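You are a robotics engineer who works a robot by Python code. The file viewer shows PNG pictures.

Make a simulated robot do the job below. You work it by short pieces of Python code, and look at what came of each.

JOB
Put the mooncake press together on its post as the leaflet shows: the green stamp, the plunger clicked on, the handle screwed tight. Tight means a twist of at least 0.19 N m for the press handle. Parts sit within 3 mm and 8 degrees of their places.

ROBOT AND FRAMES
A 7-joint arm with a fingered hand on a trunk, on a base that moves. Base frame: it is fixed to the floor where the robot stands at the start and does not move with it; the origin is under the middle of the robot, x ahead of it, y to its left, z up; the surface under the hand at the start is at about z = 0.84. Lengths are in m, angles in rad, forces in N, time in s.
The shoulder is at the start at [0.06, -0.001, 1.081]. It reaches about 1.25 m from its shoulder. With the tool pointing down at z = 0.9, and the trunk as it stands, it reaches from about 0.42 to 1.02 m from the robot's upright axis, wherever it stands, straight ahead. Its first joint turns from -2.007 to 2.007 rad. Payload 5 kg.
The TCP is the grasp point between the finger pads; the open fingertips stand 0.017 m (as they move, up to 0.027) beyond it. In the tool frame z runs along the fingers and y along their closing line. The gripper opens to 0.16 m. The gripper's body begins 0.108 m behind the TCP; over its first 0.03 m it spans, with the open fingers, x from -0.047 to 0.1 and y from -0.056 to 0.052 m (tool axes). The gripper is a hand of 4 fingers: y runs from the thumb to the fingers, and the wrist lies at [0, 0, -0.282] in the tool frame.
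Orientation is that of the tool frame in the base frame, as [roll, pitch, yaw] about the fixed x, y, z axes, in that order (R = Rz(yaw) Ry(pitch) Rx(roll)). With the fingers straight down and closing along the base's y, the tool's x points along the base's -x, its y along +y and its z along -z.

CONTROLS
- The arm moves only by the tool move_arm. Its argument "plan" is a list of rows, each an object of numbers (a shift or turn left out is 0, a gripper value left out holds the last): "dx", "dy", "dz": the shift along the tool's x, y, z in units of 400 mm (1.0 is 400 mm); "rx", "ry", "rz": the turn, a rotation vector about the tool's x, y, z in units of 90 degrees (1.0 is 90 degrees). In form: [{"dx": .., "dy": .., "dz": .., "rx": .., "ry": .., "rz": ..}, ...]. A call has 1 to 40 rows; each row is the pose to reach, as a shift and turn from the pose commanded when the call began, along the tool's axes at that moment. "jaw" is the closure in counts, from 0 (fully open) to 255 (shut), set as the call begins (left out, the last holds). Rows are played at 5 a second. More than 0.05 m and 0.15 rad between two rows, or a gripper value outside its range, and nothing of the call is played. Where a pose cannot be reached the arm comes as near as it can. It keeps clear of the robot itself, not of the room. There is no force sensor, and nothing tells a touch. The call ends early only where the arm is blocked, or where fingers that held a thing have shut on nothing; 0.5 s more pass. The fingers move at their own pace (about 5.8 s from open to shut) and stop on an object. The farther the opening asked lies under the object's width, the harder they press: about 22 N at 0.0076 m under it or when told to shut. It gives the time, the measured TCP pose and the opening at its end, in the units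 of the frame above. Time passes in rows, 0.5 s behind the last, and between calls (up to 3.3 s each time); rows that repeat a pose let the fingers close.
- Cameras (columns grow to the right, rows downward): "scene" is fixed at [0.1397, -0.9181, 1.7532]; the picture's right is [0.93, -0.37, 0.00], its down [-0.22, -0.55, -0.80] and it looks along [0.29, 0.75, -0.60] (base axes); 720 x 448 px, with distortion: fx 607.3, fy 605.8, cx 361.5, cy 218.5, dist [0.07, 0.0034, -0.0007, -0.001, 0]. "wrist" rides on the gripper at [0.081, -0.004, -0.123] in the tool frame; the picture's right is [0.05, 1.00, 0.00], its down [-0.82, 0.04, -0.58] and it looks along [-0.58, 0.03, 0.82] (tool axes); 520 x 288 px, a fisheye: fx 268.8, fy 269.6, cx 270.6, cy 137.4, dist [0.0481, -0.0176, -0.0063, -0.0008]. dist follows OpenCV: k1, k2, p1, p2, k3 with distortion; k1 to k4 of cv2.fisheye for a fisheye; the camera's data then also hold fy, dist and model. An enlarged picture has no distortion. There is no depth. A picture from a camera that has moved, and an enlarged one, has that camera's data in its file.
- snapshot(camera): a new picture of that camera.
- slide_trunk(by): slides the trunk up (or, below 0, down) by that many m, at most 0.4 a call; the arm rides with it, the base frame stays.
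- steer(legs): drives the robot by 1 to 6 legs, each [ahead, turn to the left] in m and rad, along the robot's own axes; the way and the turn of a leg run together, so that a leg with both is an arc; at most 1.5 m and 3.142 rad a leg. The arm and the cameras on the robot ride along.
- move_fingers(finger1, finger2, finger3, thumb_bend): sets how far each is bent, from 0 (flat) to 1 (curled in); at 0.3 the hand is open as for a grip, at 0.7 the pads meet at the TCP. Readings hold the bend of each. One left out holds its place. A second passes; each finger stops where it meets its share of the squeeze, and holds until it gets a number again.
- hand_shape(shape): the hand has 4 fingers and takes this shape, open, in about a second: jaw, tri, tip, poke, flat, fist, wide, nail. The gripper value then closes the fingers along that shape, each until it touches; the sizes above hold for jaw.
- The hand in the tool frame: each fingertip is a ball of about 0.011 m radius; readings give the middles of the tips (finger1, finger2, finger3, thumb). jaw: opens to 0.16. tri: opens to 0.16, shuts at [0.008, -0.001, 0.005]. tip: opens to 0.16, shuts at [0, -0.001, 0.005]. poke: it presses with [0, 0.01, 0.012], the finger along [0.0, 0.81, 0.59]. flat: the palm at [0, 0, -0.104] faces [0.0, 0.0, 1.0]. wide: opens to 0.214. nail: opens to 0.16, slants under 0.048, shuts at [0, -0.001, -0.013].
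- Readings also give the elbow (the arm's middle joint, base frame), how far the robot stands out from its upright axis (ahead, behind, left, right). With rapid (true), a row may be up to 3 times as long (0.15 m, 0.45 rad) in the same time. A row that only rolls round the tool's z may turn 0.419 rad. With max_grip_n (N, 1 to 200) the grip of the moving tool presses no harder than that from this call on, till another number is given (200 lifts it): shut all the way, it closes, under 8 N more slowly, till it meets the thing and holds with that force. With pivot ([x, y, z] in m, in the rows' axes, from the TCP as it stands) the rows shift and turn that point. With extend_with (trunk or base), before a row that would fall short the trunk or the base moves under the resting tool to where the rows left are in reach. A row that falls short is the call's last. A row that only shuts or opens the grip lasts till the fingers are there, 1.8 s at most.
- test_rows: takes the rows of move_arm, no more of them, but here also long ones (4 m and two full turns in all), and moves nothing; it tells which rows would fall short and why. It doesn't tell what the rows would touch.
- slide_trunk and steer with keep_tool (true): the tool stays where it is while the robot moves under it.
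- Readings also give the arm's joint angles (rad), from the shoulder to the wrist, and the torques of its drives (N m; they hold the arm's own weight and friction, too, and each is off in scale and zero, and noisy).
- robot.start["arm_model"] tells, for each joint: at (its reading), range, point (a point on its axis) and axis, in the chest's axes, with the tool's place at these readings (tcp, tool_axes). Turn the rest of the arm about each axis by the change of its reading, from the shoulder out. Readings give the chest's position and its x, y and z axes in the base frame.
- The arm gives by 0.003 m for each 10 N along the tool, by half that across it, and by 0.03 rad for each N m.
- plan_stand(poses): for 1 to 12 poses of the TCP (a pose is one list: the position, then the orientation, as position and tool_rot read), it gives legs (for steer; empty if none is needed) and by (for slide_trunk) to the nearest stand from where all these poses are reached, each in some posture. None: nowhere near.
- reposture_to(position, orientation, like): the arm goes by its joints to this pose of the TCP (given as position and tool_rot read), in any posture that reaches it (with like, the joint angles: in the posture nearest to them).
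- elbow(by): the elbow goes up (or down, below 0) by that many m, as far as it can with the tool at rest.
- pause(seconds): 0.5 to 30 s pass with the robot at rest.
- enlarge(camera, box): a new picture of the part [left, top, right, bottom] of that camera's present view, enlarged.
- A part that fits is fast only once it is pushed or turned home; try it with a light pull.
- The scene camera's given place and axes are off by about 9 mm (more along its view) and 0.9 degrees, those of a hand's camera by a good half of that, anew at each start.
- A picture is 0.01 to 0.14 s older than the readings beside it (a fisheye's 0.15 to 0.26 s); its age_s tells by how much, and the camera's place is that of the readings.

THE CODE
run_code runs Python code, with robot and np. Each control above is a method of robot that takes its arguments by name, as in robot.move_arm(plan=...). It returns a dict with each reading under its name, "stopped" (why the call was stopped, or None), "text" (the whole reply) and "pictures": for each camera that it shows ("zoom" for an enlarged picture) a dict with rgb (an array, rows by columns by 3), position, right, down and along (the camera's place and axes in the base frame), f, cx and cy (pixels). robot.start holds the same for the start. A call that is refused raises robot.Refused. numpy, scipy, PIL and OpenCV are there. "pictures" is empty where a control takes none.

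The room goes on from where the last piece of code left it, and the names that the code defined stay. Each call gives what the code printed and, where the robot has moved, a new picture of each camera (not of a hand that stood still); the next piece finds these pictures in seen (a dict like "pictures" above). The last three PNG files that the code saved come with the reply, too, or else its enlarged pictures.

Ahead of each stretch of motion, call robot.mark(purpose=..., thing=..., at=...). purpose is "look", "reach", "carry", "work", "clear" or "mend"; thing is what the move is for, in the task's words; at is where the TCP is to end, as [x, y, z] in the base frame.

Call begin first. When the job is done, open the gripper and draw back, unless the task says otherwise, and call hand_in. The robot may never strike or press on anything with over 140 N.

Request:
begin()

```text
The code runs in /workdir/runs/start0.
time: 0.0
position: [0.6318, -0.1416, 1.1222]
tool_rot: [3.14, -0.001, 3.141]
grip_width: 0.1598
shape: jaw
bend: [0.3, 0.3, 0.3, 0.3]
fingertips: [[0.0311, 0.0892, 0.0059], [-0.0003, 0.09, 0.0066], [-0.03, 0.09, 0.007], [-0.0001, -0.0922, 0.0041]]
joint angles: [0.569, 0.237, 0.386, 1.778, -0.096, 1.145, -1.724]
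joint torques: [0.78, -25.62, 2.88, -16.24, 0.41, 0.12, -0.25]
elbow: [0.2002, -0.0685, 1.5561]
trunk travel left (down, up): [-0.436, 0.554]
robot x, y, heading: [0.0006, 0.0009, -0.003]
stands out: [0.686, 0.31, 0.349, 0.35]
chest position: [0.0002, -0.0001, 1.0818]
chest axes: [[1.0, -0.0002, -0.0001], [0.0002, 1.0, 0.0001], [0.0001, -0.0001, 1.0]]
at 0 s; pictures: scene, wrist
```

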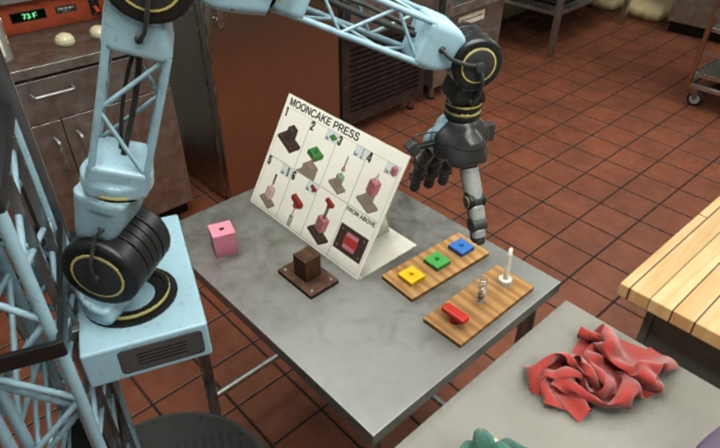

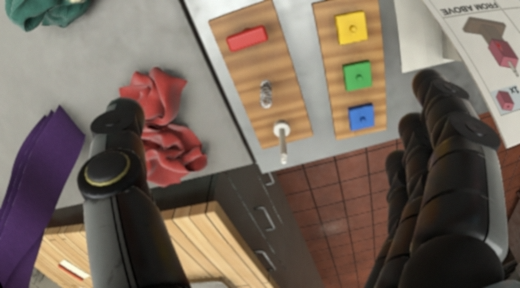

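```python
from PIL import Image
import cv2, json
def save(p,name,s=1):
    im=Image.fromarray(np.asarray(p['rgb']).astype(np.uint8))
    if s!=1: im=im.resize((int(im.width*s),int(im.height*s)),Image.LANCZOS)
    im.save(name)
print(robot.start.keys())
print(robot.start['arm_model'])
for k,p in robot.start['pictures'].items():
    print(k,{a:b for a,b in p.items() if a!='rgb'})
z=robot.enlarge(camera='scene',box=[240,85,420,285]); p=z['pictures']['zoom']; print(p['rgb'].shape,{a:b for a,b in p.items() if a!='rgb'}); save(p,'a.png')
z=robot.enlarge(camera='scene',box=[265,105,345,185]); p=z['pictures']['zoom']; save(p,'b.png')
z=robot.enlarge(camera='scene',box=[320,135,410,225]); p=z['pictures']['zoom']; save(p,'c.png')
```

```text
dict_keys(['stopped', 'text', 'time', 'position', 'tool_rot', 'grip_width', 'shape', 'bend', 'fingertips', 'joint angles', 'joint torques', 'elbow', 'trunk travel left (down, up)', 'robot x, y, heading', 'stands out', 'chest position', 'chest axes', 'pictures', 'arm_model'])
{'at': [0.56915, 0.23719, 0.38537, 1.77832, -0.09617, 1.14441, -1.72456], 'range': [[-1.95477, 1.95477], [-0.31416, 2.70526], [-2.56563, 2.56563], [0.03491, 2.56563], [-2.86234, 2.86234], [-2.00713, 2.00713], [-3.00197, 3.00197]], 'point': [[0.0599, 0.0001, -0.0999], [0.0599, 0.0001, 0.0001], [0.0896, -0.0189, 0.1456], [0.2002, -0.0704, 0.4759], [0.3499, -0.0978, 0.4541], [0.6318, -0.1413, 0.3246], [0.6318, -0.1413, 0.2546]], 'axis': [[0.0001, -0.0001, -1.0], [0.5389, 0.8423, 0.0], [0.1979, -0.1266, 0.972], [0.1916, 0.9775, 0.0883], [0.8999, -0.1391, -0.4134], [0.1531, 0.9882, 0.0008], [0.0003, 0.0008, -1.0]], 'slides': [False, False, False, False, False, False, False], 'tcp': [0.6319, -0.1411, 0.0429], 'tool_axes': [[-1.0, -0.0001, -0.0003], [-0.0001, 1.0, 0.0008], [0.0003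, 0.0008, -1.0]]}
scene {'position': array([ 0.1397, -0.9181,  1.7532]), 'right': array([ 0.9305, -0.3662,  0.    ]), 'down': array([-0.2182, -0.5543, -0.8032]), 'along': array([ 0.2942,  0.7474, -0.5957]), 'f': 607.3, 'cx': 361.5, 'cy': 218.5, 'fy': 605.8, 'dist': array([ 0.07  ,  0.0034, -0.0007, -0.001 ,  0.    ]), 'model': 'radial', 'age_s': 0.037}
wrist {'position': array([ 0.5501, -0.1471,  1.2474]), 'right': array([-5.200e-02,  9.987e-01,  5.000e-04]), 'down': array([0.8154, 0.0422, 0.5773]), 'along': array([ 0.5765,  0.0305, -0.8165]), 'f': 268.8, 'cx': 270.6, 'cy': 137.4, 'fy': 269.6, 'dist': array([ 0.0481, -0.0176, -0.0063, -0.0008]), 'model': 'fisheye', 'age_s': 0.238}
(450, 720, 3) {'position': array([ 0.1397, -0.9181,  1.7532]), 'right': array([ 0.9305, -0.3662,  0.    ]), 'down': array([-0.2182, -0.5543, -0.8032]), 'along': array([ 0.2942,  0.7474, -0.5957]), 'f': 1367.6, 'cx': 430.4, 'cy': 300.0, 'age_s': 0.037}
at 0 s; pictures: a.png, b.png, c.png
```

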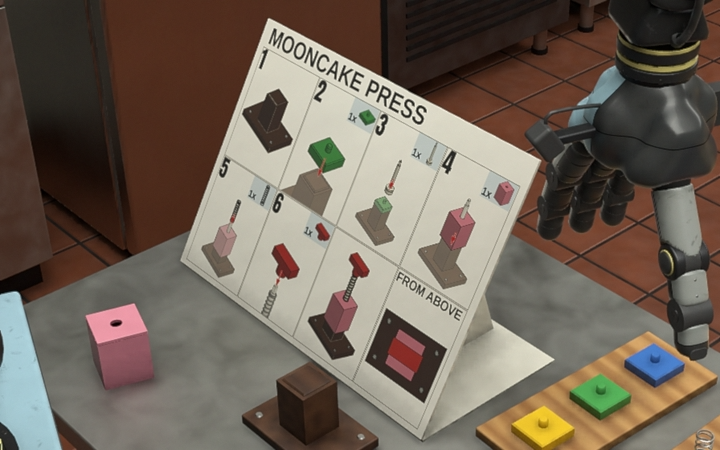

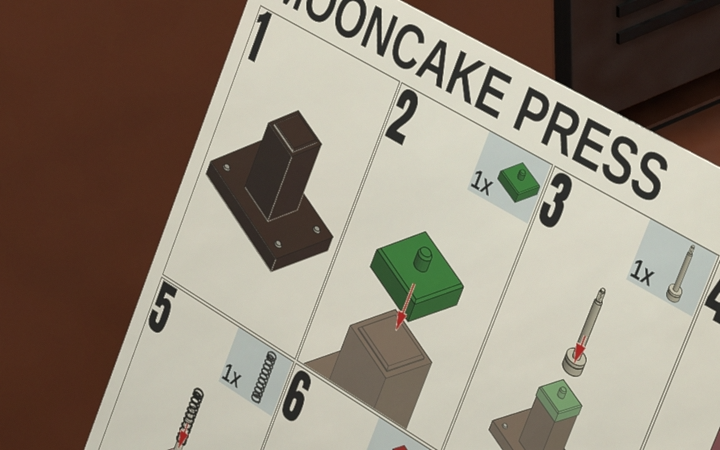

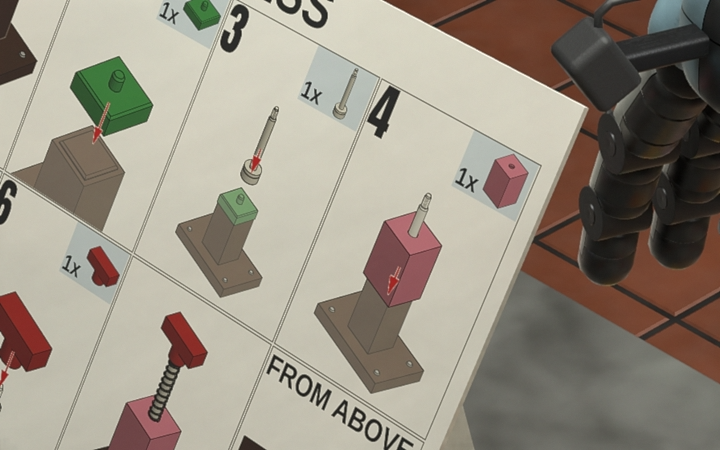

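```python
def zoom(cam,box,name=None):
    p=robot.enlarge(camera=cam,box=[int(b) for b in box])['pictures']['zoom']
    if name: save(p,name)
    return p
zoom('scene',[248,150,328,230],'a.png')
zoom('scene',[295,185,385,275],'b.png')
Zpost=zoom('scene',[268,240,348,300],'c.png')
```

```text
at 0 s; pictures: a.png, b.png, c.png
```

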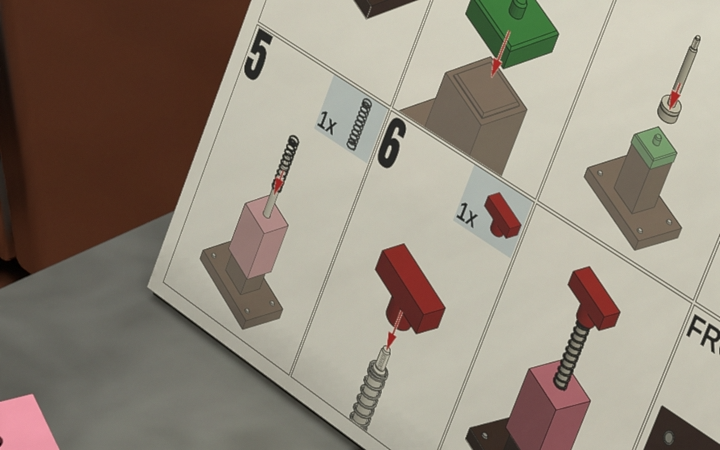

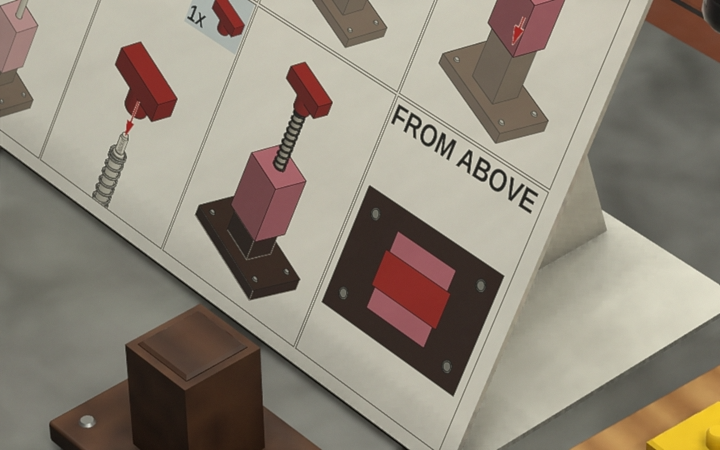

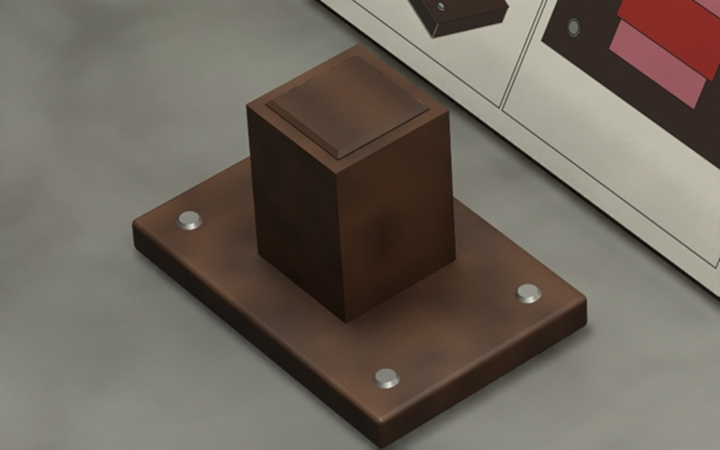

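```python
Zst=zoom('scene',[380,228,490,302],'a.png')
Zpl=zoom('scene',[420,240,540,345],'b.png')
Zsh=zoom('scene',[190,210,260,265],'c.png')
```

```text
at 0 s; pictures: a.png, b.png, c.png
```

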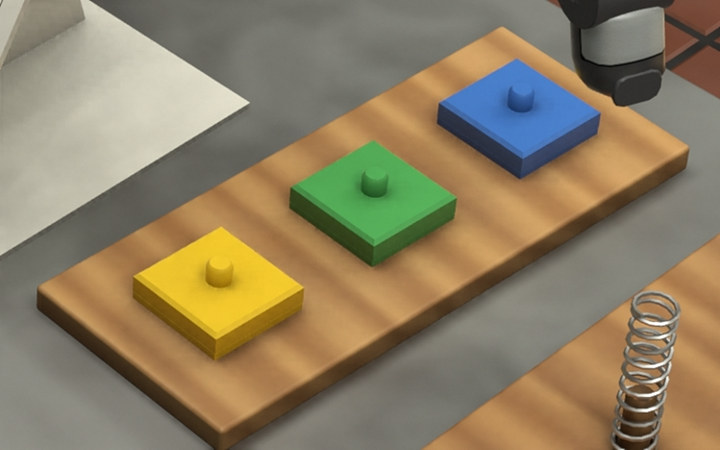

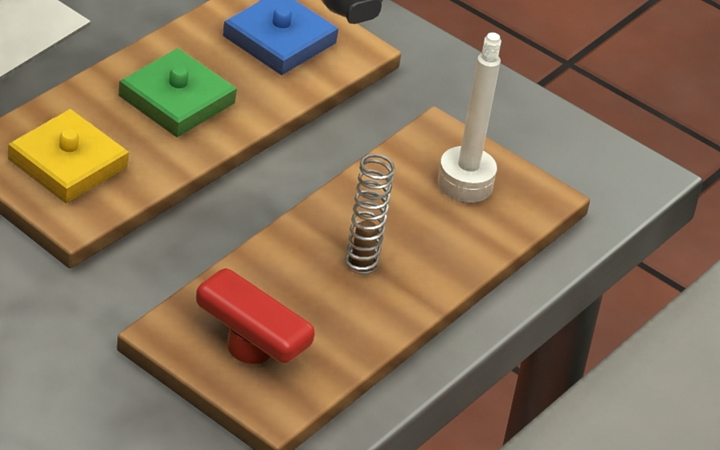

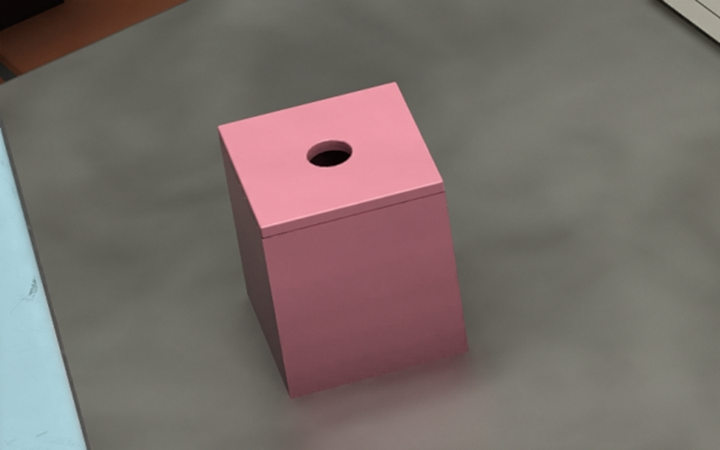

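```python
W0a=zoom('wrist',[300,0,420,145],'a.png')
W0b=zoom('wrist',[205,0,330,175],'b.png')
print({a:b for a,b in W0a.items() if a!='rgb'},W0a['rgb'].shape)
print({a:b for a,b in W0b.items() if a!='rgb'})
Zh0=zoom('scene',[400,110,510,250],'c.png')
for Z in (Zst,Zpl,Zsh,Zpost,Zh0): print({a:b for a,b in Z.items() if a!='rgb'})
```

```text
{'position': array([ 0.5501, -0.1471,  1.2474]), 'right': array([-5.200e-02,  9.987e-01,  5.000e-04]), 'down': array([0.8154, 0.0422, 0.5773]), 'along': array([ 0.5765,  0.0305, -0.8165]), 'f': 803.5, 'cx': -54.3, 'cy': 494.9, 'age_s': 0.238} (520, 520, 3)
{'position': array([ 0.5501, -0.1471,  1.2474]), 'right': array([-5.200e-02,  9.987e-01,  5.000e-04]), 'down': array([0.8154, 0.0422, 0.5773]), 'along': array([ 0.5765,  0.0305, -0.8165]), 'f': 737.6, 'cx': 269.5, 'cy': 414.7, 'age_s': 0.238}
{'position': array([ 0.1397, -0.9181,  1.7532]), 'right': array([ 0.9305, -0.3662,  0.    ]), 'down': array([-0.2182, -0.5543, -0.8032]), 'along': array([ 0.2942,  0.7474, -0.5957]), 'f': 3686.2, 'cx': -85.1, 'cy': -57.9, 'age_s': 0.037}
{'position': array([ 0.1397, -0.9181,  1.7532]), 'right': array([ 0.9305, -0.3662,  0.    ]), 'down': array([-0.2182, -0.5543, -0.8032]), 'along': array([ 0.2942,  0.7474, -0.5957]), 'f': 2604.6, 'cx': -146.1, 'cy': -92.3, 'age_s': 0.037}
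{'position': array([ 0.1397, -0.9181,  1.7532]), 'right': array([ 0.9305, -0.3662,  0.    ]), 'down': array([-0.2182, -0.5543, -0.8032]), 'along': array([ 0.2942,  0.7474, -0.5957]), 'f': 4975.6, 'cx': 1472.8, 'cy': 69.2, 'age_s': 0.037}
{'position': array([ 0.1397, -0.9181,  1.7532]), 'right': array([ 0.9305, -0.3662,  0.    ]), 'down': array([-0.2182, -0.5543, -0.8032]), 'along': array([ 0.2942,  0.7474, -0.5957]), 'f': 4547.3, 'cx': 759.5, 'cy': -161.1, 'age_s': 0.037}
{'position': array([ 0.1397, -0.9181,  1.7532]), 'right': array([ 0.9305, -0.3662,  0.    ]), 'down': array([-0.2182, -0.5543, -0.8032]), 'along': array([ 0.2942,  0.7474, -0.5957]), 'f': 1951.2, 'cx': 60.5, 'cy': 348.3, 'age_s': 0.037}
at 0 s; pictures: a.png, b.png, c.png
```

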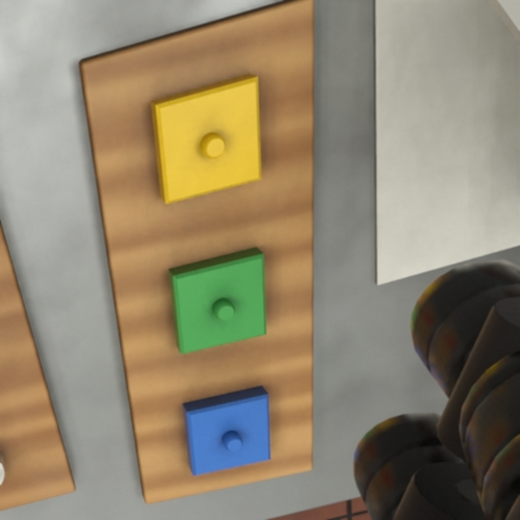

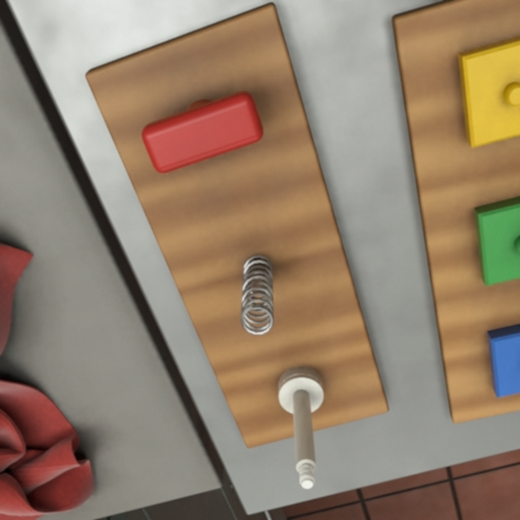

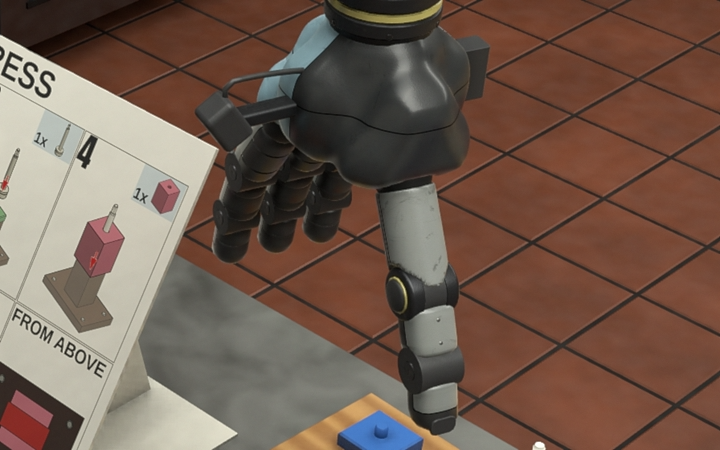

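```python
from scipy.spatial.transform import Rotation as Rot
np.set_printoptions(precision=4,suppress=True,linewidth=150)
def ray(p,u,v):
    d=p['right']*(u-p['cx'])/p['f']+p['down']*(v-p['cy'])/p.get('fy',p['f'])+p['along']
    return np.array(p['position']),d/np.linalg.norm(d)
def onz(p,u,v,z):
    o,d=ray(p,u,v); return o+d*(z-o[2])/d[2]
def tri(*obs):
    A=np.zeros((3,3));b=np.zeros(3);R=[]
    for p,u,v in obs:
        o,d=ray(p,u,v);M=np.eye(3)-np.outer(d,d);A+=M;b+=M@o;R.append((o,M))
    x=np.linalg.solve(A,b)
    return x,[round(float(np.linalg.norm(M@(x-o))),4) for o,M in R]
def proj(p,X):
    d=np.asarray(X)-p['position']
    return np.stack([p['cx']+p['f']*(d@p['right'])/(d@p['along']),p['cy']+p['f']*(d@p['down'])/(d@p['along'])],-1)
print('green stud',tri((Zst,375,175),(W0a,224,310)))
print('yellow stud',tri((Zst,219,263),(W0a,212,145)))
print('blue stud',tri((Zst,521,90),(W0a,233,441)))
print('board c1',tri((Zst,221,434),(W0a,82,63)))
print('board c2',tri((Zst,689,149),(W0a,146,502)))
print('board c3',tri((Zst,501,27),(W0a,312,469)))
print('leaflet foot',tri((Zst,249,102),(W0a,378,284)))
print('plunger tip',tri((Zpl,493,36),(W0b,307,483)))
print('spring top',tri((Zpl,377,166),(W0b,257,319)))
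print('board2 c',tri((Zpl,589,201),(W0b,247,447)))
print('board2 c',tri((Zpl,435,107),(W0b,388,409)))
print('board2 c',tri((Zpl,118,336),(W0b,274,4)))
print('table c',tri((Zpl,700,181),(W0b,246,514)))
for z in (0.84,):
    print('post base bottom',[onz(Zpost,u,v,z) for u,v in [(134,246),(382,447),(587,323)]])
    print('shell bottom',[onz(Zsh,u,v,z) for u,v in [(247,293),(290,397),(468,351)]])
```

```text
green stud (array([0.6958, 0.0049, 0.8578]), [0.0064, 0.0064])
yellow stud (array([ 0.6196, -0.0187,  0.8558]), [0.0059, 0.0059])
blue stud (array([0.7679, 0.0248, 0.8647]), [0.0065, 0.0065])
board c1 (array([ 0.5925, -0.0796,  0.8342]), [0.0056, 0.0056])
board c2 (array([ 0.8238, -0.0098,  0.8464]), [0.0069, 0.0069])
board c3 (array([0.7956, 0.0858, 0.8442]), [0.0075, 0.0075])
leaflet foot (array([0.6919, 0.1011, 0.8201]), [0.0063, 0.0063])
plunger tip (array([ 0.797 , -0.1143,  0.9474]), [0.0064, 0.0064])
spring top (array([ 0.7215, -0.1431,  0.9095]), [0.0066, 0.0066])
board2 c (array([ 0.8517, -0.1462,  0.8469]), [0.0071, 0.0071])
board2 c (array([ 0.8176, -0.0542,  0.8454]), [0.0063, 0.0063])
board2 c (array([ 0.5891, -0.1401,  0.8366]), [0.0055, 0.0055])
table c (array([ 0.9218, -0.1453,  0.8374]), [0.0074, 0.0074])
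post base bottom [array([0.3403, 0.1053, 0.84  ]), array([ 0.3836, -0.0042,  0.84  ]), array([0.4556, 0.0234, 0.84  ])]
shell bottom [array([0.2194, 0.2565, 0.84  ]), array([0.2222, 0.2053, 0.84  ]), array([0.2735, 0.207 , 0.84  ])]
at 0 s; pictures: none, as the robot has not moved
```

```python
from scipy.optimize import least_squares
tiles=[]
for j in range(3):
    for i in range(3):
        tiles.append(zoom('scene',[i*240,j*149,i*240+240,j*149+150]))
lsd=cv2.createLineSegmentDetector()
segs=[]
for ti,p in enumerate(tiles):
    g=cv2.cvtColor(p['rgb'].astype(np.uint8),cv2.COLOR_RGB2GRAY)
    L=lsd.detect(g)[0].reshape(-1,4)
    for x1,y1,x2,y2 in L:
        l=np.hypot(x2-x1,y2-y1)
        if l<50: continue
        d1=ray(p,x1,y1)[1];d2=ray(p,x2,y2)[1];n=np.cross(d1,d2);n/=np.linalg.norm(n)
        segs.append((n,l,(d1+d2)/np.linalg.norm(d1+d2),ti,(x1,y1,x2,y2)))
N=np.array([s[0] for s in segs]);Ls=np.array([s[1] for s in segs])
print(len(segs))
az=np.degrees(np.arctan2(N[:,0],-N[:,1]))%180
vert=np.abs(N[:,2])<0.03
h,e=np.histogram(az[~vert],bins=90,range=(0,180),weights=Ls[~vert])
print([(int(a),int(b)) for a,b in zip(e,h) if b>500]); print(vert.sum())
big=np.vstack([np.hstack([tiles[j*3+i]['rgb'] for i in range(3)]) for j in range(3)])
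Image.fromarray(big.astype(np.uint8)).save('a.png')
```

```text
663
[(0, 2014), (20, 20020), (52, 1275), (56, 754), (58, 516), (62, 642), (64, 867), (78, 879), (90, 1117), (94, 961), (100, 534), (110, 21286), (112, 623), (178, 1238)]
65
at 0 s; pictures: none, as the robot has not moved
```

```python
def manh(x,N):
    R=Rot.from_rotvec([x[0],x[1],0]).as_matrix()
    D=np.array([[np.cos(x[2]),np.sin(x[2]),0],[-np.sin(x[2]),np.cos(x[2]),0],[0,0,1]])
    r=(N@R.T)@D.T
    k=np.argmin(np.abs(r),1)
    return r[np.arange(len(N)),k],k
x=np.array([0,0,np.radians(21)])
for th in (0.03,0.01,0.004):
    r,k=manh(x,N);m=np.abs(r)<th
    s=least_squares(lambda x:manh(x,N[m])[0]*Ls[m],x,loss='cauchy',f_scale=0.15);x=s.x
    print(m.sum(),np.bincount(k[m]),np.degrees(x),np.median(np.abs(s.fun)))
tilt0=x.copy()
big=np.vstack([np.hstack([tiles[j*3+i]['rgb'] for i in range(3)]) for j in range(3)])
Image.fromarray(big.astype(np.uint8)).save('big.png')
```

```text
493 [203 227  63] [ 0.1694 -0.3383 21.3362] 0.07455747780182473
483 [201 219  63] [ 0.1701 -0.3381 21.3364] 0.07269484783646293
444 [198 190  56] [ 0.1734 -0.3371 21.3378] 0.06620056601913803
at 0 s; pictures: none, as the robot has not moved
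```

```python
def getsegs(tl,minl=40):
    out=[]
    for ti,p in enumerate(tl):
        g=cv2.cvtColor(p['rgb'].astype(np.uint8),cv2.COLOR_RGB2GRAY)
        L=lsd.detect(g)[0]
        if L is None: continue
        for x1,y1,x2,y2 in L.reshape(-1,4):
            l=np.hypot(x2-x1,y2-y1)
            if l<minl: continue
            d1=ray(p,x1+.5,y1+.5)[1];d2=ray(p,x2+.5,y2+.5)[1];n=np.cross(d1,d2);a=np.linalg.norm(n);n/=a
            out.append((n,a))
    return np.array([o[0] for o in out]),np.array([o[1] for o in out])
wt=[zoom('wrist',b) for b in ([170,0,310,140],[290,0,430,140],[150,140,290,280],[260,130,410,280])]
Nw,Lw=getsegs(wt)
x=np.array([0,0,np.radians(21)])
for th in (0.03,0.015,0.008):
    r,k=manh(x,Nw);m=np.abs(r)<th
    s=least_squares(lambda x:manh(x,Nw[m])[0]*Lw[m]*900,x,loss='cauchy',f_scale=0.3);x=s.x
    print(m.sum(),np.bincount(k[m]),np.degrees(x),np.median(np.abs(s.fun)))
tiltw=x.copy()
Image.fromarray(np.vstack([np.hstack([wt[0]['rgb'],wt[1]['rgb']]),np.hstack([wt[2]['rgb'],wt[3]['rgb']])]).astype(np.uint8)).save('a.png')
st=robot.start
R0=Rot.from_euler('xyz',st['tool_rot']).as_matrix();P0=np.array(st['position'])
ft=np.array(st['fingertips'])@R0.T+P0
print(ft, proj(Zh0,ft))
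Zf0=zoom('scene',[400,150,460,200],'b.png'); print(proj(Zf0,ft),Zf0['f'])
Zt0=zoom('scene',[450,200,510,250],'c.png'); print(proj(Zt0,ft),Zt0['f'])
```

```text
168 [86 77  5] [ 0.2471 -0.1291 20.9752] 0.098534754381883
165 [83 77  5] [ 0.2458 -0.128  20.9761] 0.09703004141464372
163 [81 77  5] [ 0.2453 -0.1275 20.9763] 0.09603874663385087
[[ 0.6007 -0.0524  1.1165]
 [ 0.6321 -0.0516  1.1157]
 [ 0.6618 -0.0516  1.1153]
 [ 0.6318 -0.2338  1.118 ]] [[248.528  232.344 ]
 [295.0383 222.2086]
 [338.915  213.0482]
 [451.5192 392.6815]]
[[271.2463 291.6131]
 [401.3188 263.2681]
 [524.0259 237.6498]
 [838.9391 740.0189]] 5456.8
[[-177.3864 -158.6217]
 [ -47.0994 -187.0135]
 [  75.8101 -212.6741]
 [ 391.2427  290.5236]] 5465.8
at 0 s; pictures: a.png, b.png, c.png
```

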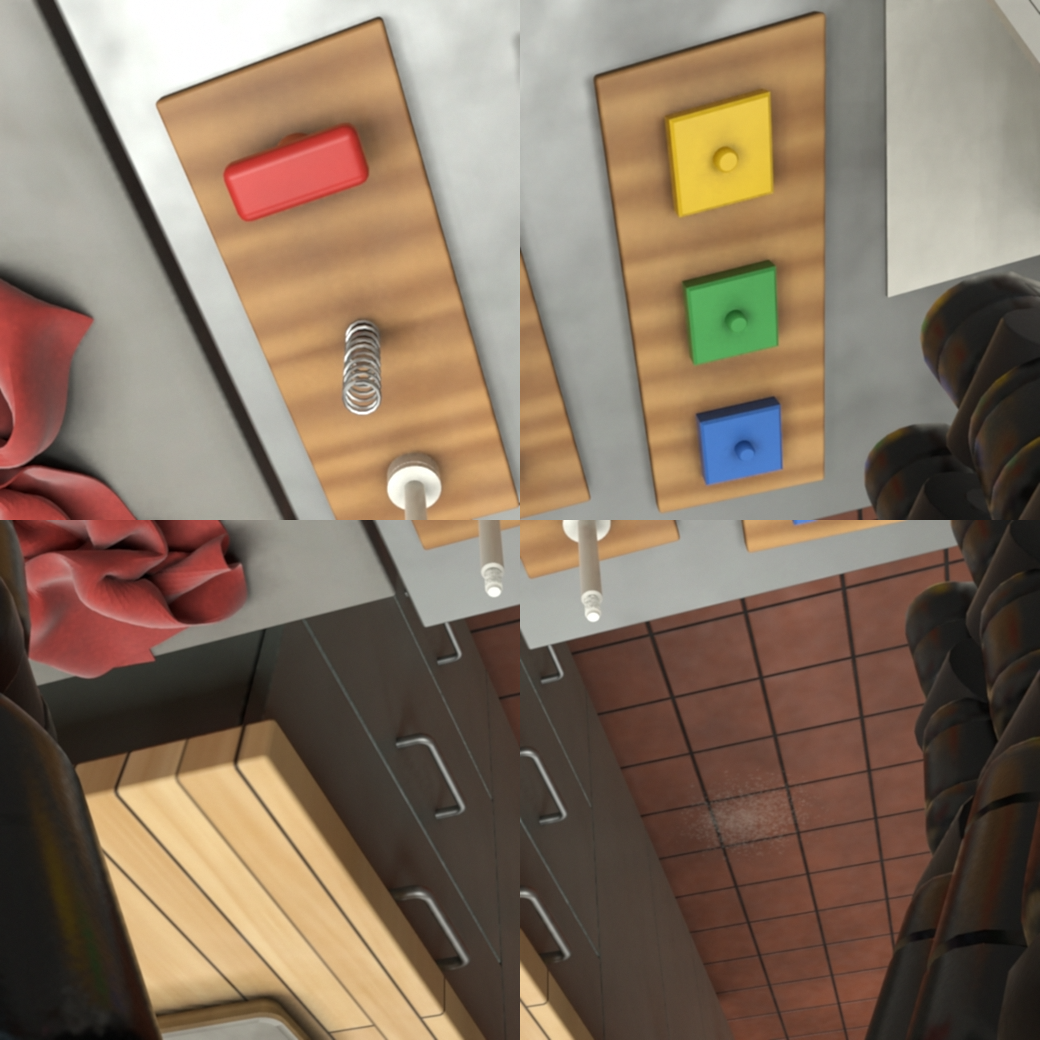

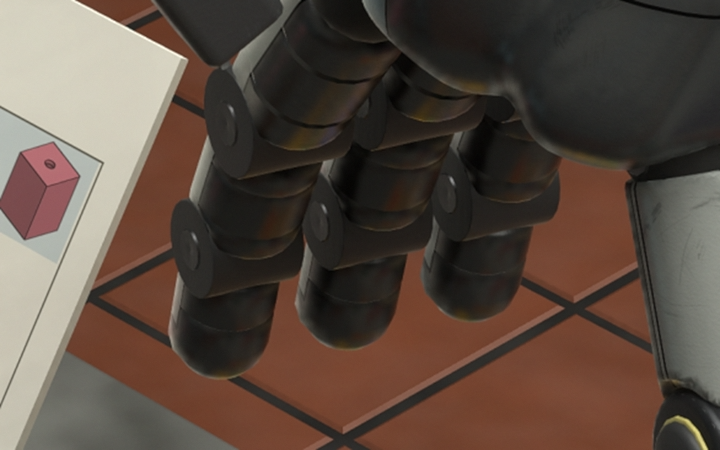

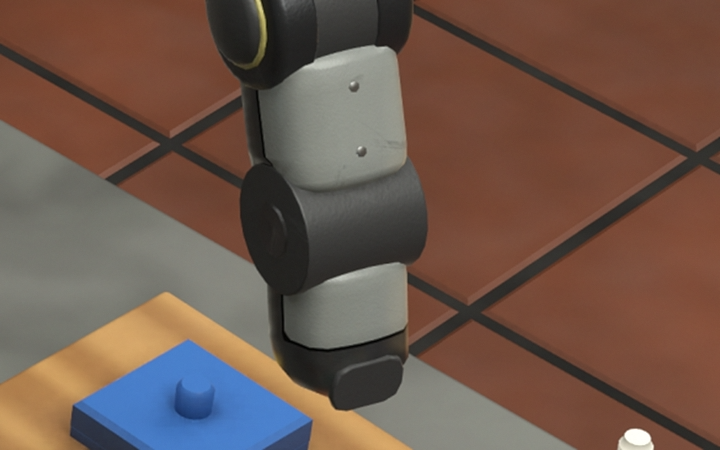

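```python
Zg=zoom('scene',[412,245,460,275],'a.png')
Zp1=zoom('scene',[480,243,540,288],'b.png')
Zhd=zoom('scene',[432,299,480,329],'c.png')
print(Zg['f'],Zp1['f'],Zhd['f'])
```

```text
9094.7 6074.2 9094.7
at 0 s; pictures: a.png, b.png, c.png
```

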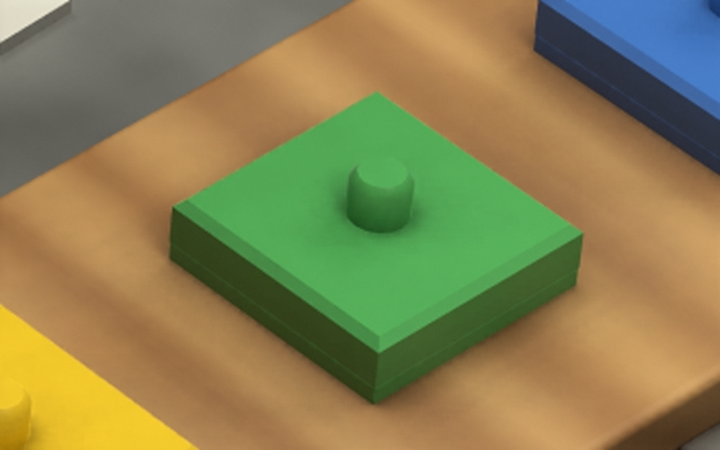

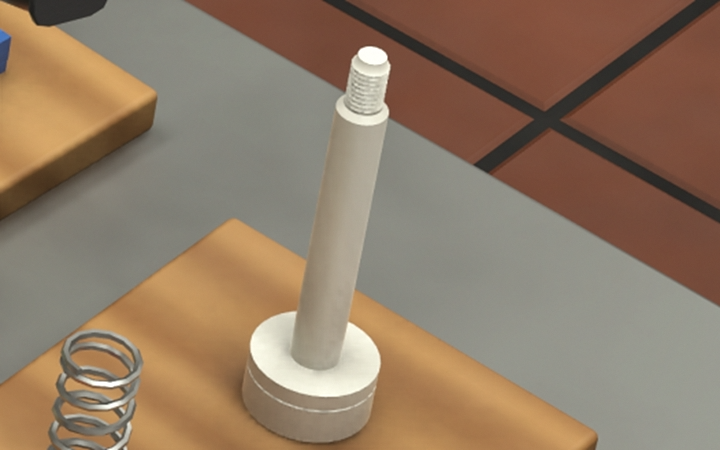

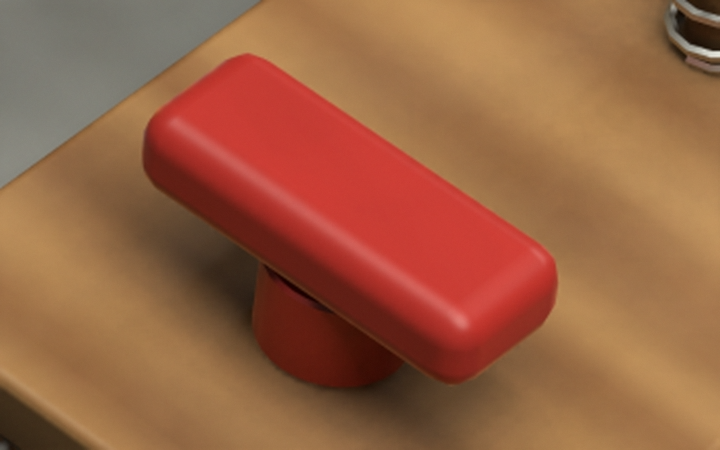

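```python
from scipy.ndimage import map_coordinates, gaussian_filter
from scipy.spatial import ConvexHull
PR={};PRI={}
def par(n,v,s):
    PR[n]=np.atleast_1d(np.array(v,float)).copy();PRI[n]=(PR[n].copy(),np.ones_like(PR[n])*np.array(s,float))
par('sc',np.zeros(6),[.009,.009,.015,.015,.015,.015]);par('wc',np.zeros(6),[.005,.005,.008,.008,.008,.008]);par('room',np.radians(21),.05)
def isS(p): return abs(p['position'][2]-1.7532)<1e-3
def Rn(p):
    if '_R' not in p:
        U,_,V=np.linalg.svd(np.stack([p['right'],p['down'],p['along']],1));p['_R']=U@V
    return p['_R']
def rv(v): return cv2.Rodrigues(np.asarray(v,float))[0]
def cam(p):
    c=PR['sc'] if isS(p) else PR['wc'];R=Rn(p)
    o=p['position']+R@c[:3];R=R@rv(c[3:])
    k='n%s'%p.get('stop')
    if not isS(p) and k in PR:
        n=PR[k];Q=rv(n[3:]);T=STOP[p['stop']][0];o=T+n[:3]+Q@(o-T);R=Q@R
    return o,R
STOP={0:(P0,R0)}
def toolpose(k):
    T,R=STOP[k];n=PR.get('n%s'%k,np.zeros(6));return T+n[:3],rv(n[3:])@R
def proj(p,X):
    o,R=cam(p);d=(np.asarray(X,float)-o)@R
    return np.stack([p['cx']+p['f']*d[...,0]/d[...,2],p['cy']+p['f']*d[...,1]/d[...,2]],-1)
def ray(p,u,v):
    o,R=cam(p);d=R@np.array([(u-p['cx'])/p['f'],(v-p['cy'])/p['f'],1]);return o,d/np.linalg.norm(d)
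def Rz(a): return np.array([[np.cos(a),-np.sin(a),0],[np.sin(a),np.cos(a),0],[0,0,1]])
def sq(a,z,b=None):
    b=a if b is None else b
    return np.array([[a,b,z],[-a,b,z],[-a,-b,z],[a,-b,z]])
def circ(r,z,n=36):
    t=np.arange(n)*2*np.pi/n;return np.stack([r*np.cos(t),r*np.sin(t),np.full(n,z)],1)
def hulld(uv,pts):
    E=ConvexHull(uv).equations;return (pts@E[:,:2].T+E[:,2]).max(1)
def findedges(p,uv,w=6,step=5,thr=4,keep=None,nmax=80):
    if '_g' not in p: p['_g']=gaussian_filter(p['rgb'].astype(float),[1,1,0])
    G=p['_g'];V=uv[ConvexHull(uv).vertices];V2=np.roll(V,-1,0);l=np.linalg.norm(V2-V,axis=1);c=np.r_[0,np.cumsum(l)]
    step=max(step,c[-1]/nmax);out=[];t=np.arange(-w-1,w+1.01,.5)
    for s in np.arange(step/2,c[-1],step):
        i=np.searchsorted(c,s)-1;d=(V2[i]-V[i])/l[i];q=V[i]+d*(s-c[i]);n=np.array([d[1],-d[0]])
        if keep is not None and not keep(q,n): continue
        P=q+t[:,None]*n
        if P.min()<2 or P[:,0].max()>G.shape[1]-2 or P[:,1].max()>G.shape[0]-2: continue
        pr=np.mean([np.stack([map_coordinates(G[...,k],[(P+o*d)[:,1]-.5,(P+o*d)[:,0]-.5],order=1) for k in range(3)],1) for o in(-1.5,0,1.5)],0)
        g=np.linalg.norm(pr[2:]-pr[:-2],axis=1);j=np.argmax(g)
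        if g[j]<thr or j==0 or j==len(g)-1: continue
        a=j;b=j
        while a>0 and g[a-1]>.6*g[j]:a-=1
        while b<len(g)-1 and g[b+1]>.6*g[j]:b+=1
        ww=g[a:b+1]-.6*g[j]
        out.append(q+n*(t[1:-1][a:b+1]@ww/ww.sum()))
    return np.array(out).reshape(-1,2)
class Sil:
    def __init__(s,p,f,sig=1.,keep=None,thr=4): s.p=p;s.f=f;s.sig=sig;s.keep=keep;s.thr=thr;s.pts=np.zeros((0,2))
    def find(s,w): s.pts=findedges(s.p,proj(s.p,s.f()),w,keep=s.keep,thr=s.thr)
    def res(s): return hulld(proj(s.p,s.f()),s.pts)/s.sig if len(s.pts) else np.zeros(0)
class Pt:
    def __init__(s,p,f,uv,sig=1.): s.p=p;s.f=f;s.pts=np.array(uv,float).reshape(-1,2);s.sig=sig
    def find(s,w): pass
    def res(s): return ((proj(s.p,s.f())-s.pts)/s.sig).ravel()
class Fn:
    def __init__(s,f): s.res=f;s.p=None
    def find(s,w): pass
def solve(obs,names,ws=(None,),verbose=True,refind=None):
    idx=np.cumsum([0]+[len(PR[n]) for n in names]);sg=np.concatenate([PRI[n][1] for n in names]);mu=np.concatenate([PRI[n][0] for n in names])
    def setx(x):
        v=mu+x*sg
        for i,n in enumerate(names): PR[n]=v[idx[i]:idx[i+1]].copy()
    def f(x):
        setx(x);r=np.concatenate([o.res() for o in obs]);r=np.sign(r)*cs*np.sqrt(np.log1p((r/cs)**2));return np.r_[r,x]
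    for w in ws:
        cs=max(1.5,(w or 0)/3)
        if w:
            for o in (obs if refind is None else refind): o.find(w)
        x0=(np.concatenate([PR[n] for n in names])-mu)/sg
        def jac(x):
            f0=f(x);return np.stack([(f(x+1e-4*e)-f0)/1e-4 for e in np.eye(len(x))],1)
        s=least_squares(f,x0,jac=jac,max_nfev=15,ftol=1e-4);setx(s.x)
    sd=np.sqrt(np.diag(np.linalg.inv(s.jac.T@s.jac)))*sg
    if verbose:
        for i,n in enumerate(names): print(n,PR[n],'+-',sd[idx[i]:idx[i+1]])
        print('med res',[ (len(r),round(float(np.median(np.abs(r))),2)) for r in [o.res() for o in obs] if len(r)])
def overlay(p,obs=(),extra=(),s=1,gain=1):
    im=np.ascontiguousarray(cv2.resize(np.clip(p['rgb']*float(gain),0,255).astype(np.uint8),None,fx=s,fy=s,interpolation=cv2.INTER_CUBIC))
    def poly(X,col):
        uv=proj(p,X);V=uv[ConvexHull(uv).vertices];cv2.polylines(im,[np.round((V*s-.5)*16).astype(np.int32)],True,col,1,cv2.LINE_AA,4)
    for o in obs:
        if o.p is not p: continue
        if isinstance(o,Sil): poly(o.f(),(0,255,255))
        else:
            for q in proj(p,o.f()).reshape(-1,2): cv2.drawMarker(im,tuple(int(a) for a in q*s),(0,255,255),cv2.MARKER_CROSS,9,1)
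        for q in o.pts: cv2.circle(im,tuple(int(a) for a in q*s),1,(255,0,255),-1)
    for X in extra: poly(X,(255,255,0))
    return im
def show(ims,name,cols=2):
    h=max(i.shape[0] for i in ims);w=max(i.shape[1] for i in ims);cols=min(cols,len(ims));rows=-(-len(ims)//cols)
    B=np.zeros((rows*h,cols*w,3),np.uint8)
    for k,i in enumerate(ims): B[k//cols*h:k//cols*h+i.shape[0],k%cols*w:k%cols*w+i.shape[1]]=i
    Image.fromarray(B).save(name)
def manhobs(p,t,sig):
    Rm=Rz(-t[2])@rv([t[0],t[1],0])@Rn(p)   # camera in room axes
    return Fn(lambda: cv2.Rodrigues(cam(p)[1]@(Rz(PR['room'][0])@Rm).T)[0].ravel()/sig)
for p in wt+[W0a,W0b]: p['stop']=0
par('n0',np.zeros(6),[.0004]*3+[.001]*3)
OB=[manhobs(Zg,tilt0,.0004),manhobs(W0a,tiltw,.001)]
ft0=np.array(st['fingertips'])
def tw(k,X): T,R=toolpose(k);return np.asarray(X)@R.T+T
OB+=[Pt(Zf0,lambda:tw(0,ft0[:3]),[(219,329),(347,299),(471,271)],4)]
pts0={'g':((Zst,375,175),(W0a,224,310)),'y':((Zst,219,263),(W0a,212,145)),'b':((Zst,521,90),(W0a,233,441)),'lf':((Zst,249,102),(W0a,378,284)),'pt':((Zp1,372,55),(W0b,307,483)),'tc':((Zpl,700,181),(W0b,246,514))}
tmp=[]
for n,o in pts0.items():
    par('p_'+n,tri(*o)[0],.05)
    for p,u,v in o: tmp.append(Pt(p,lambda n=n:PR['p_'+n],(u,v),1.5))
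solve(OB+tmp,['sc','wc','room']+['p_'+n for n in pts0],ws=(300,30,None))
Wf0=zoom('wrist',[380,55,480,185]);Wf0['stop']=0
Wt0=zoom('wrist',[70,80,170,180]);Wt0['stop']=0
sph=np.vstack([circ(np.cos(a),np.sin(a),24) for a in np.linspace(-1.5,1.5,15)])
show([overlay(p,extra=[tw(0,c+.011*sph) for c in ft0],gain=2) for p in (Wf0,Wt0,Zf0,Zt0)],'a.png')
```

```text
sc [ 0.0017 -0.0017 -0.0008  0.0049  0.008   0.0005] +- [0.0054 0.0012 0.0125 0.0004 0.0044 0.0033]
wc [ 0.0001  0.0006  0.0006 -0.0023  0.0031  0.0029] +- [0.0041 0.0011 0.004  0.001  0.0033 0.0045]
room [0.3657] +- [0.0055]
p_g [0.7004 0.0014 0.8682] +- [0.0035 0.0055 0.0063]
p_y [ 0.6239 -0.0237  0.8697] +- [0.0028 0.0052 0.0062]
p_b [0.7761 0.0255 0.8687] +- [0.0044 0.0059 0.0064]
p_lf [0.6935 0.0905 0.8388] +- [0.0036 0.0066 0.0069]
p_pt [ 0.8081 -0.1121  0.9465] +- [0.0046 0.0046 0.0053]
p_tc [ 0.9347 -0.143   0.8349] +- [0.0062 0.0047 0.0067]
med res [(3, 0.03), (3, 0.11), (6, 0.22), (2, 0.12), (2, 0.16), (2, 0.2), (2, 0.27), (2, 0.33), (2, 0.5), (2, 0.02), (2, 0.02), (2, 0.0), (2, 0.0), (2, 0.38), (2, 0.6)]
at 0 s; pictures: a.png
```

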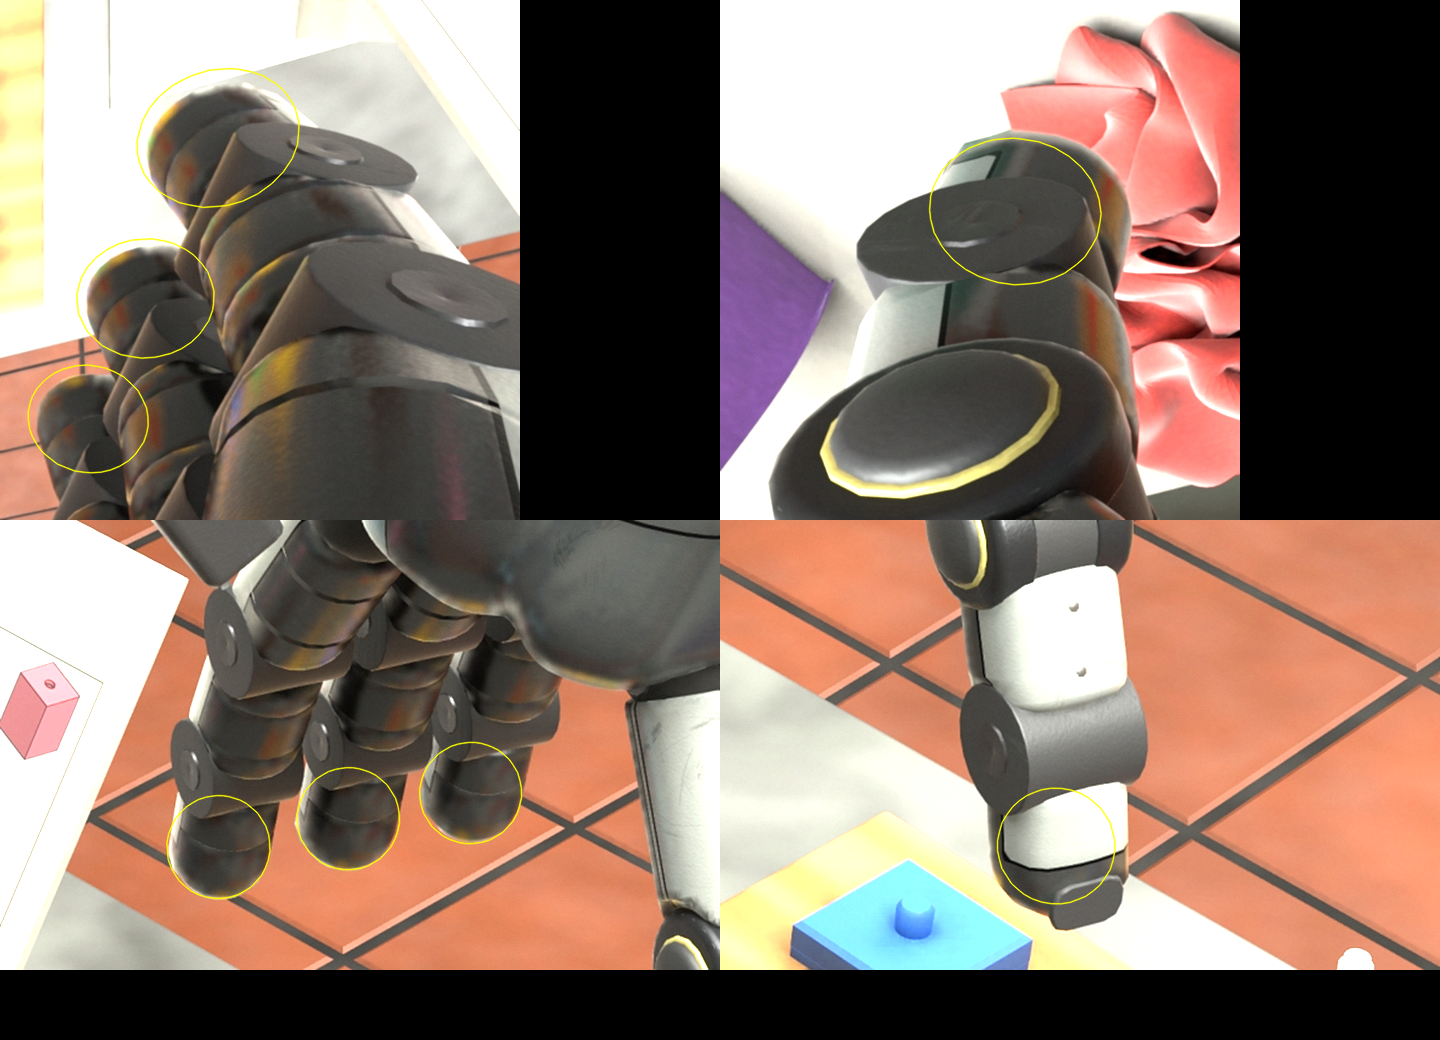

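```python
par('zb',.848,.02);par('sd',[.022,.010,.002,.002],[.005,.004,.0005,.0005])
def stampV():
    a,h,c,ch=PR['sd'];return np.vstack([sq(a,0),sq(a,h),sq(a-c,h+ch)])
def place(V,q,z): return V@Rz(q[2]).T+np.array([q[0],q[1],z])
def stampf(n): return lambda: place(stampV(),PR['s_'+n],PR['zb'][0])
for n in 'gyb': par('s_'+n,[*PR['p_'+n][:2],.366],[.02,.02,.2])
S0=[Sil(p,stampf(n),.6) for p in (Zst,W0a) for n in 'gyb']+[Sil(Zg,stampf('g'),1.2)]
def gcorn():
    V=stampf('g')();return V[[5,6,7,1,2,3]]
S0.append(Pt(Zg,gcorn,[(172,207),(379,352),(583,234),(170,258),(374,404),(577,284)],1.5))
par('fr',[.0105,.0125],.001)
def tipf(k,c,th=False): return lambda: tw(k,np.array(c)+PR['fr'][int(th)]*sph)
F0=[Sil(Zf0,tipf(0,c),6,keep=lambda q,n:n[1]>.3) for c in ft0[:3]]+[Sil(Wf0,tipf(0,c),10,keep=lambda q,n:(n@[-.6,-.8])>.45) for c in ft0[:3]]+[Sil(Wt0,tipf(0,ft0[3],1),10,keep=lambda q,n:(n@[.6,-.8])>.6)]
names=['sc','wc','room','zb','sd','s_g','s_y','s_b','fr']+['p_'+n for n in pts0]
solve(OB+tmp+S0+F0,names,ws=(20,12,6,4))
show([overlay(p,S0+F0) for p in (Zst,W0a,Zg,Wf0,Wt0,Zf0)],'a.png')
```

```text
sc [-0.0038 -0.004   0.0268  0.005   0.0149  0.0054] +- [0.0038 0.0009 0.0073 0.0004 0.0033 0.0024]
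wc [-0.0022  0.0044 -0.0025  0.0075  0.0003  0.0082] +- [0.0008 0.0008 0.0007 0.0018 0.0024 0.0033]
room [0.3574] +- [0.0041]
zb [0.8556] +- [0.0024]
sd [0.0214 0.0081 0.0011 0.0035] +- [0.0002 0.0003 0.0001 0.0003]
s_g [ 0.6991 -0.0005  0.3019] +- [0.001  0.0012 0.0043]
s_y [ 0.6243 -0.0235  0.299 ] +- [0.0006 0.001  0.0046]
s_b [0.7738 0.0227 0.3005] +- [0.0015 0.0014 0.0047]
fr [0.0101 0.0107] +- [0.0003 0.0007]
p_g [ 0.6966 -0.004   0.8776] +- [0.0014 0.0017 0.0028]
p_y [ 0.6214 -0.0283  0.8796] +- [0.0009 0.0014 0.0026]
p_b [0.7705 0.0189 0.8781] +- [0.002  0.0021 0.003 ]
p_lf [0.6909 0.084  0.848 ] +- [0.0017 0.0027 0.0034]
p_pt [ 0.7993 -0.1167  0.9551] +- [0.0019 0.0012 0.002 ]
p_tc [ 0.9223 -0.1475  0.8464] +- [0.0031 0.0016 0.0031]
med res [(3, 0.29), (3, 2.23), (6, 0.23), (2, 0.08), (2, 0.12), (2, 0.02), (2, 0.03), (2, 0.22), (2, 0.32), (2, 0.35), (2, 0.53), (2, 0.2), (2, 0.98), (2, 0.38), (2, 0.65), (80, 0.19), (79, 0.24), (80, 0.14), (70, 1.1), (80, 1.09), (61, 0.44), (78, 0.29), (12, 1.17), (26, 0.25), (21, 0.25), (21, 0.13), (9, 0.34), (7, 0.22), (9, 0.13), (23, 0.23)]
at 0 s; pictures: a.png
```

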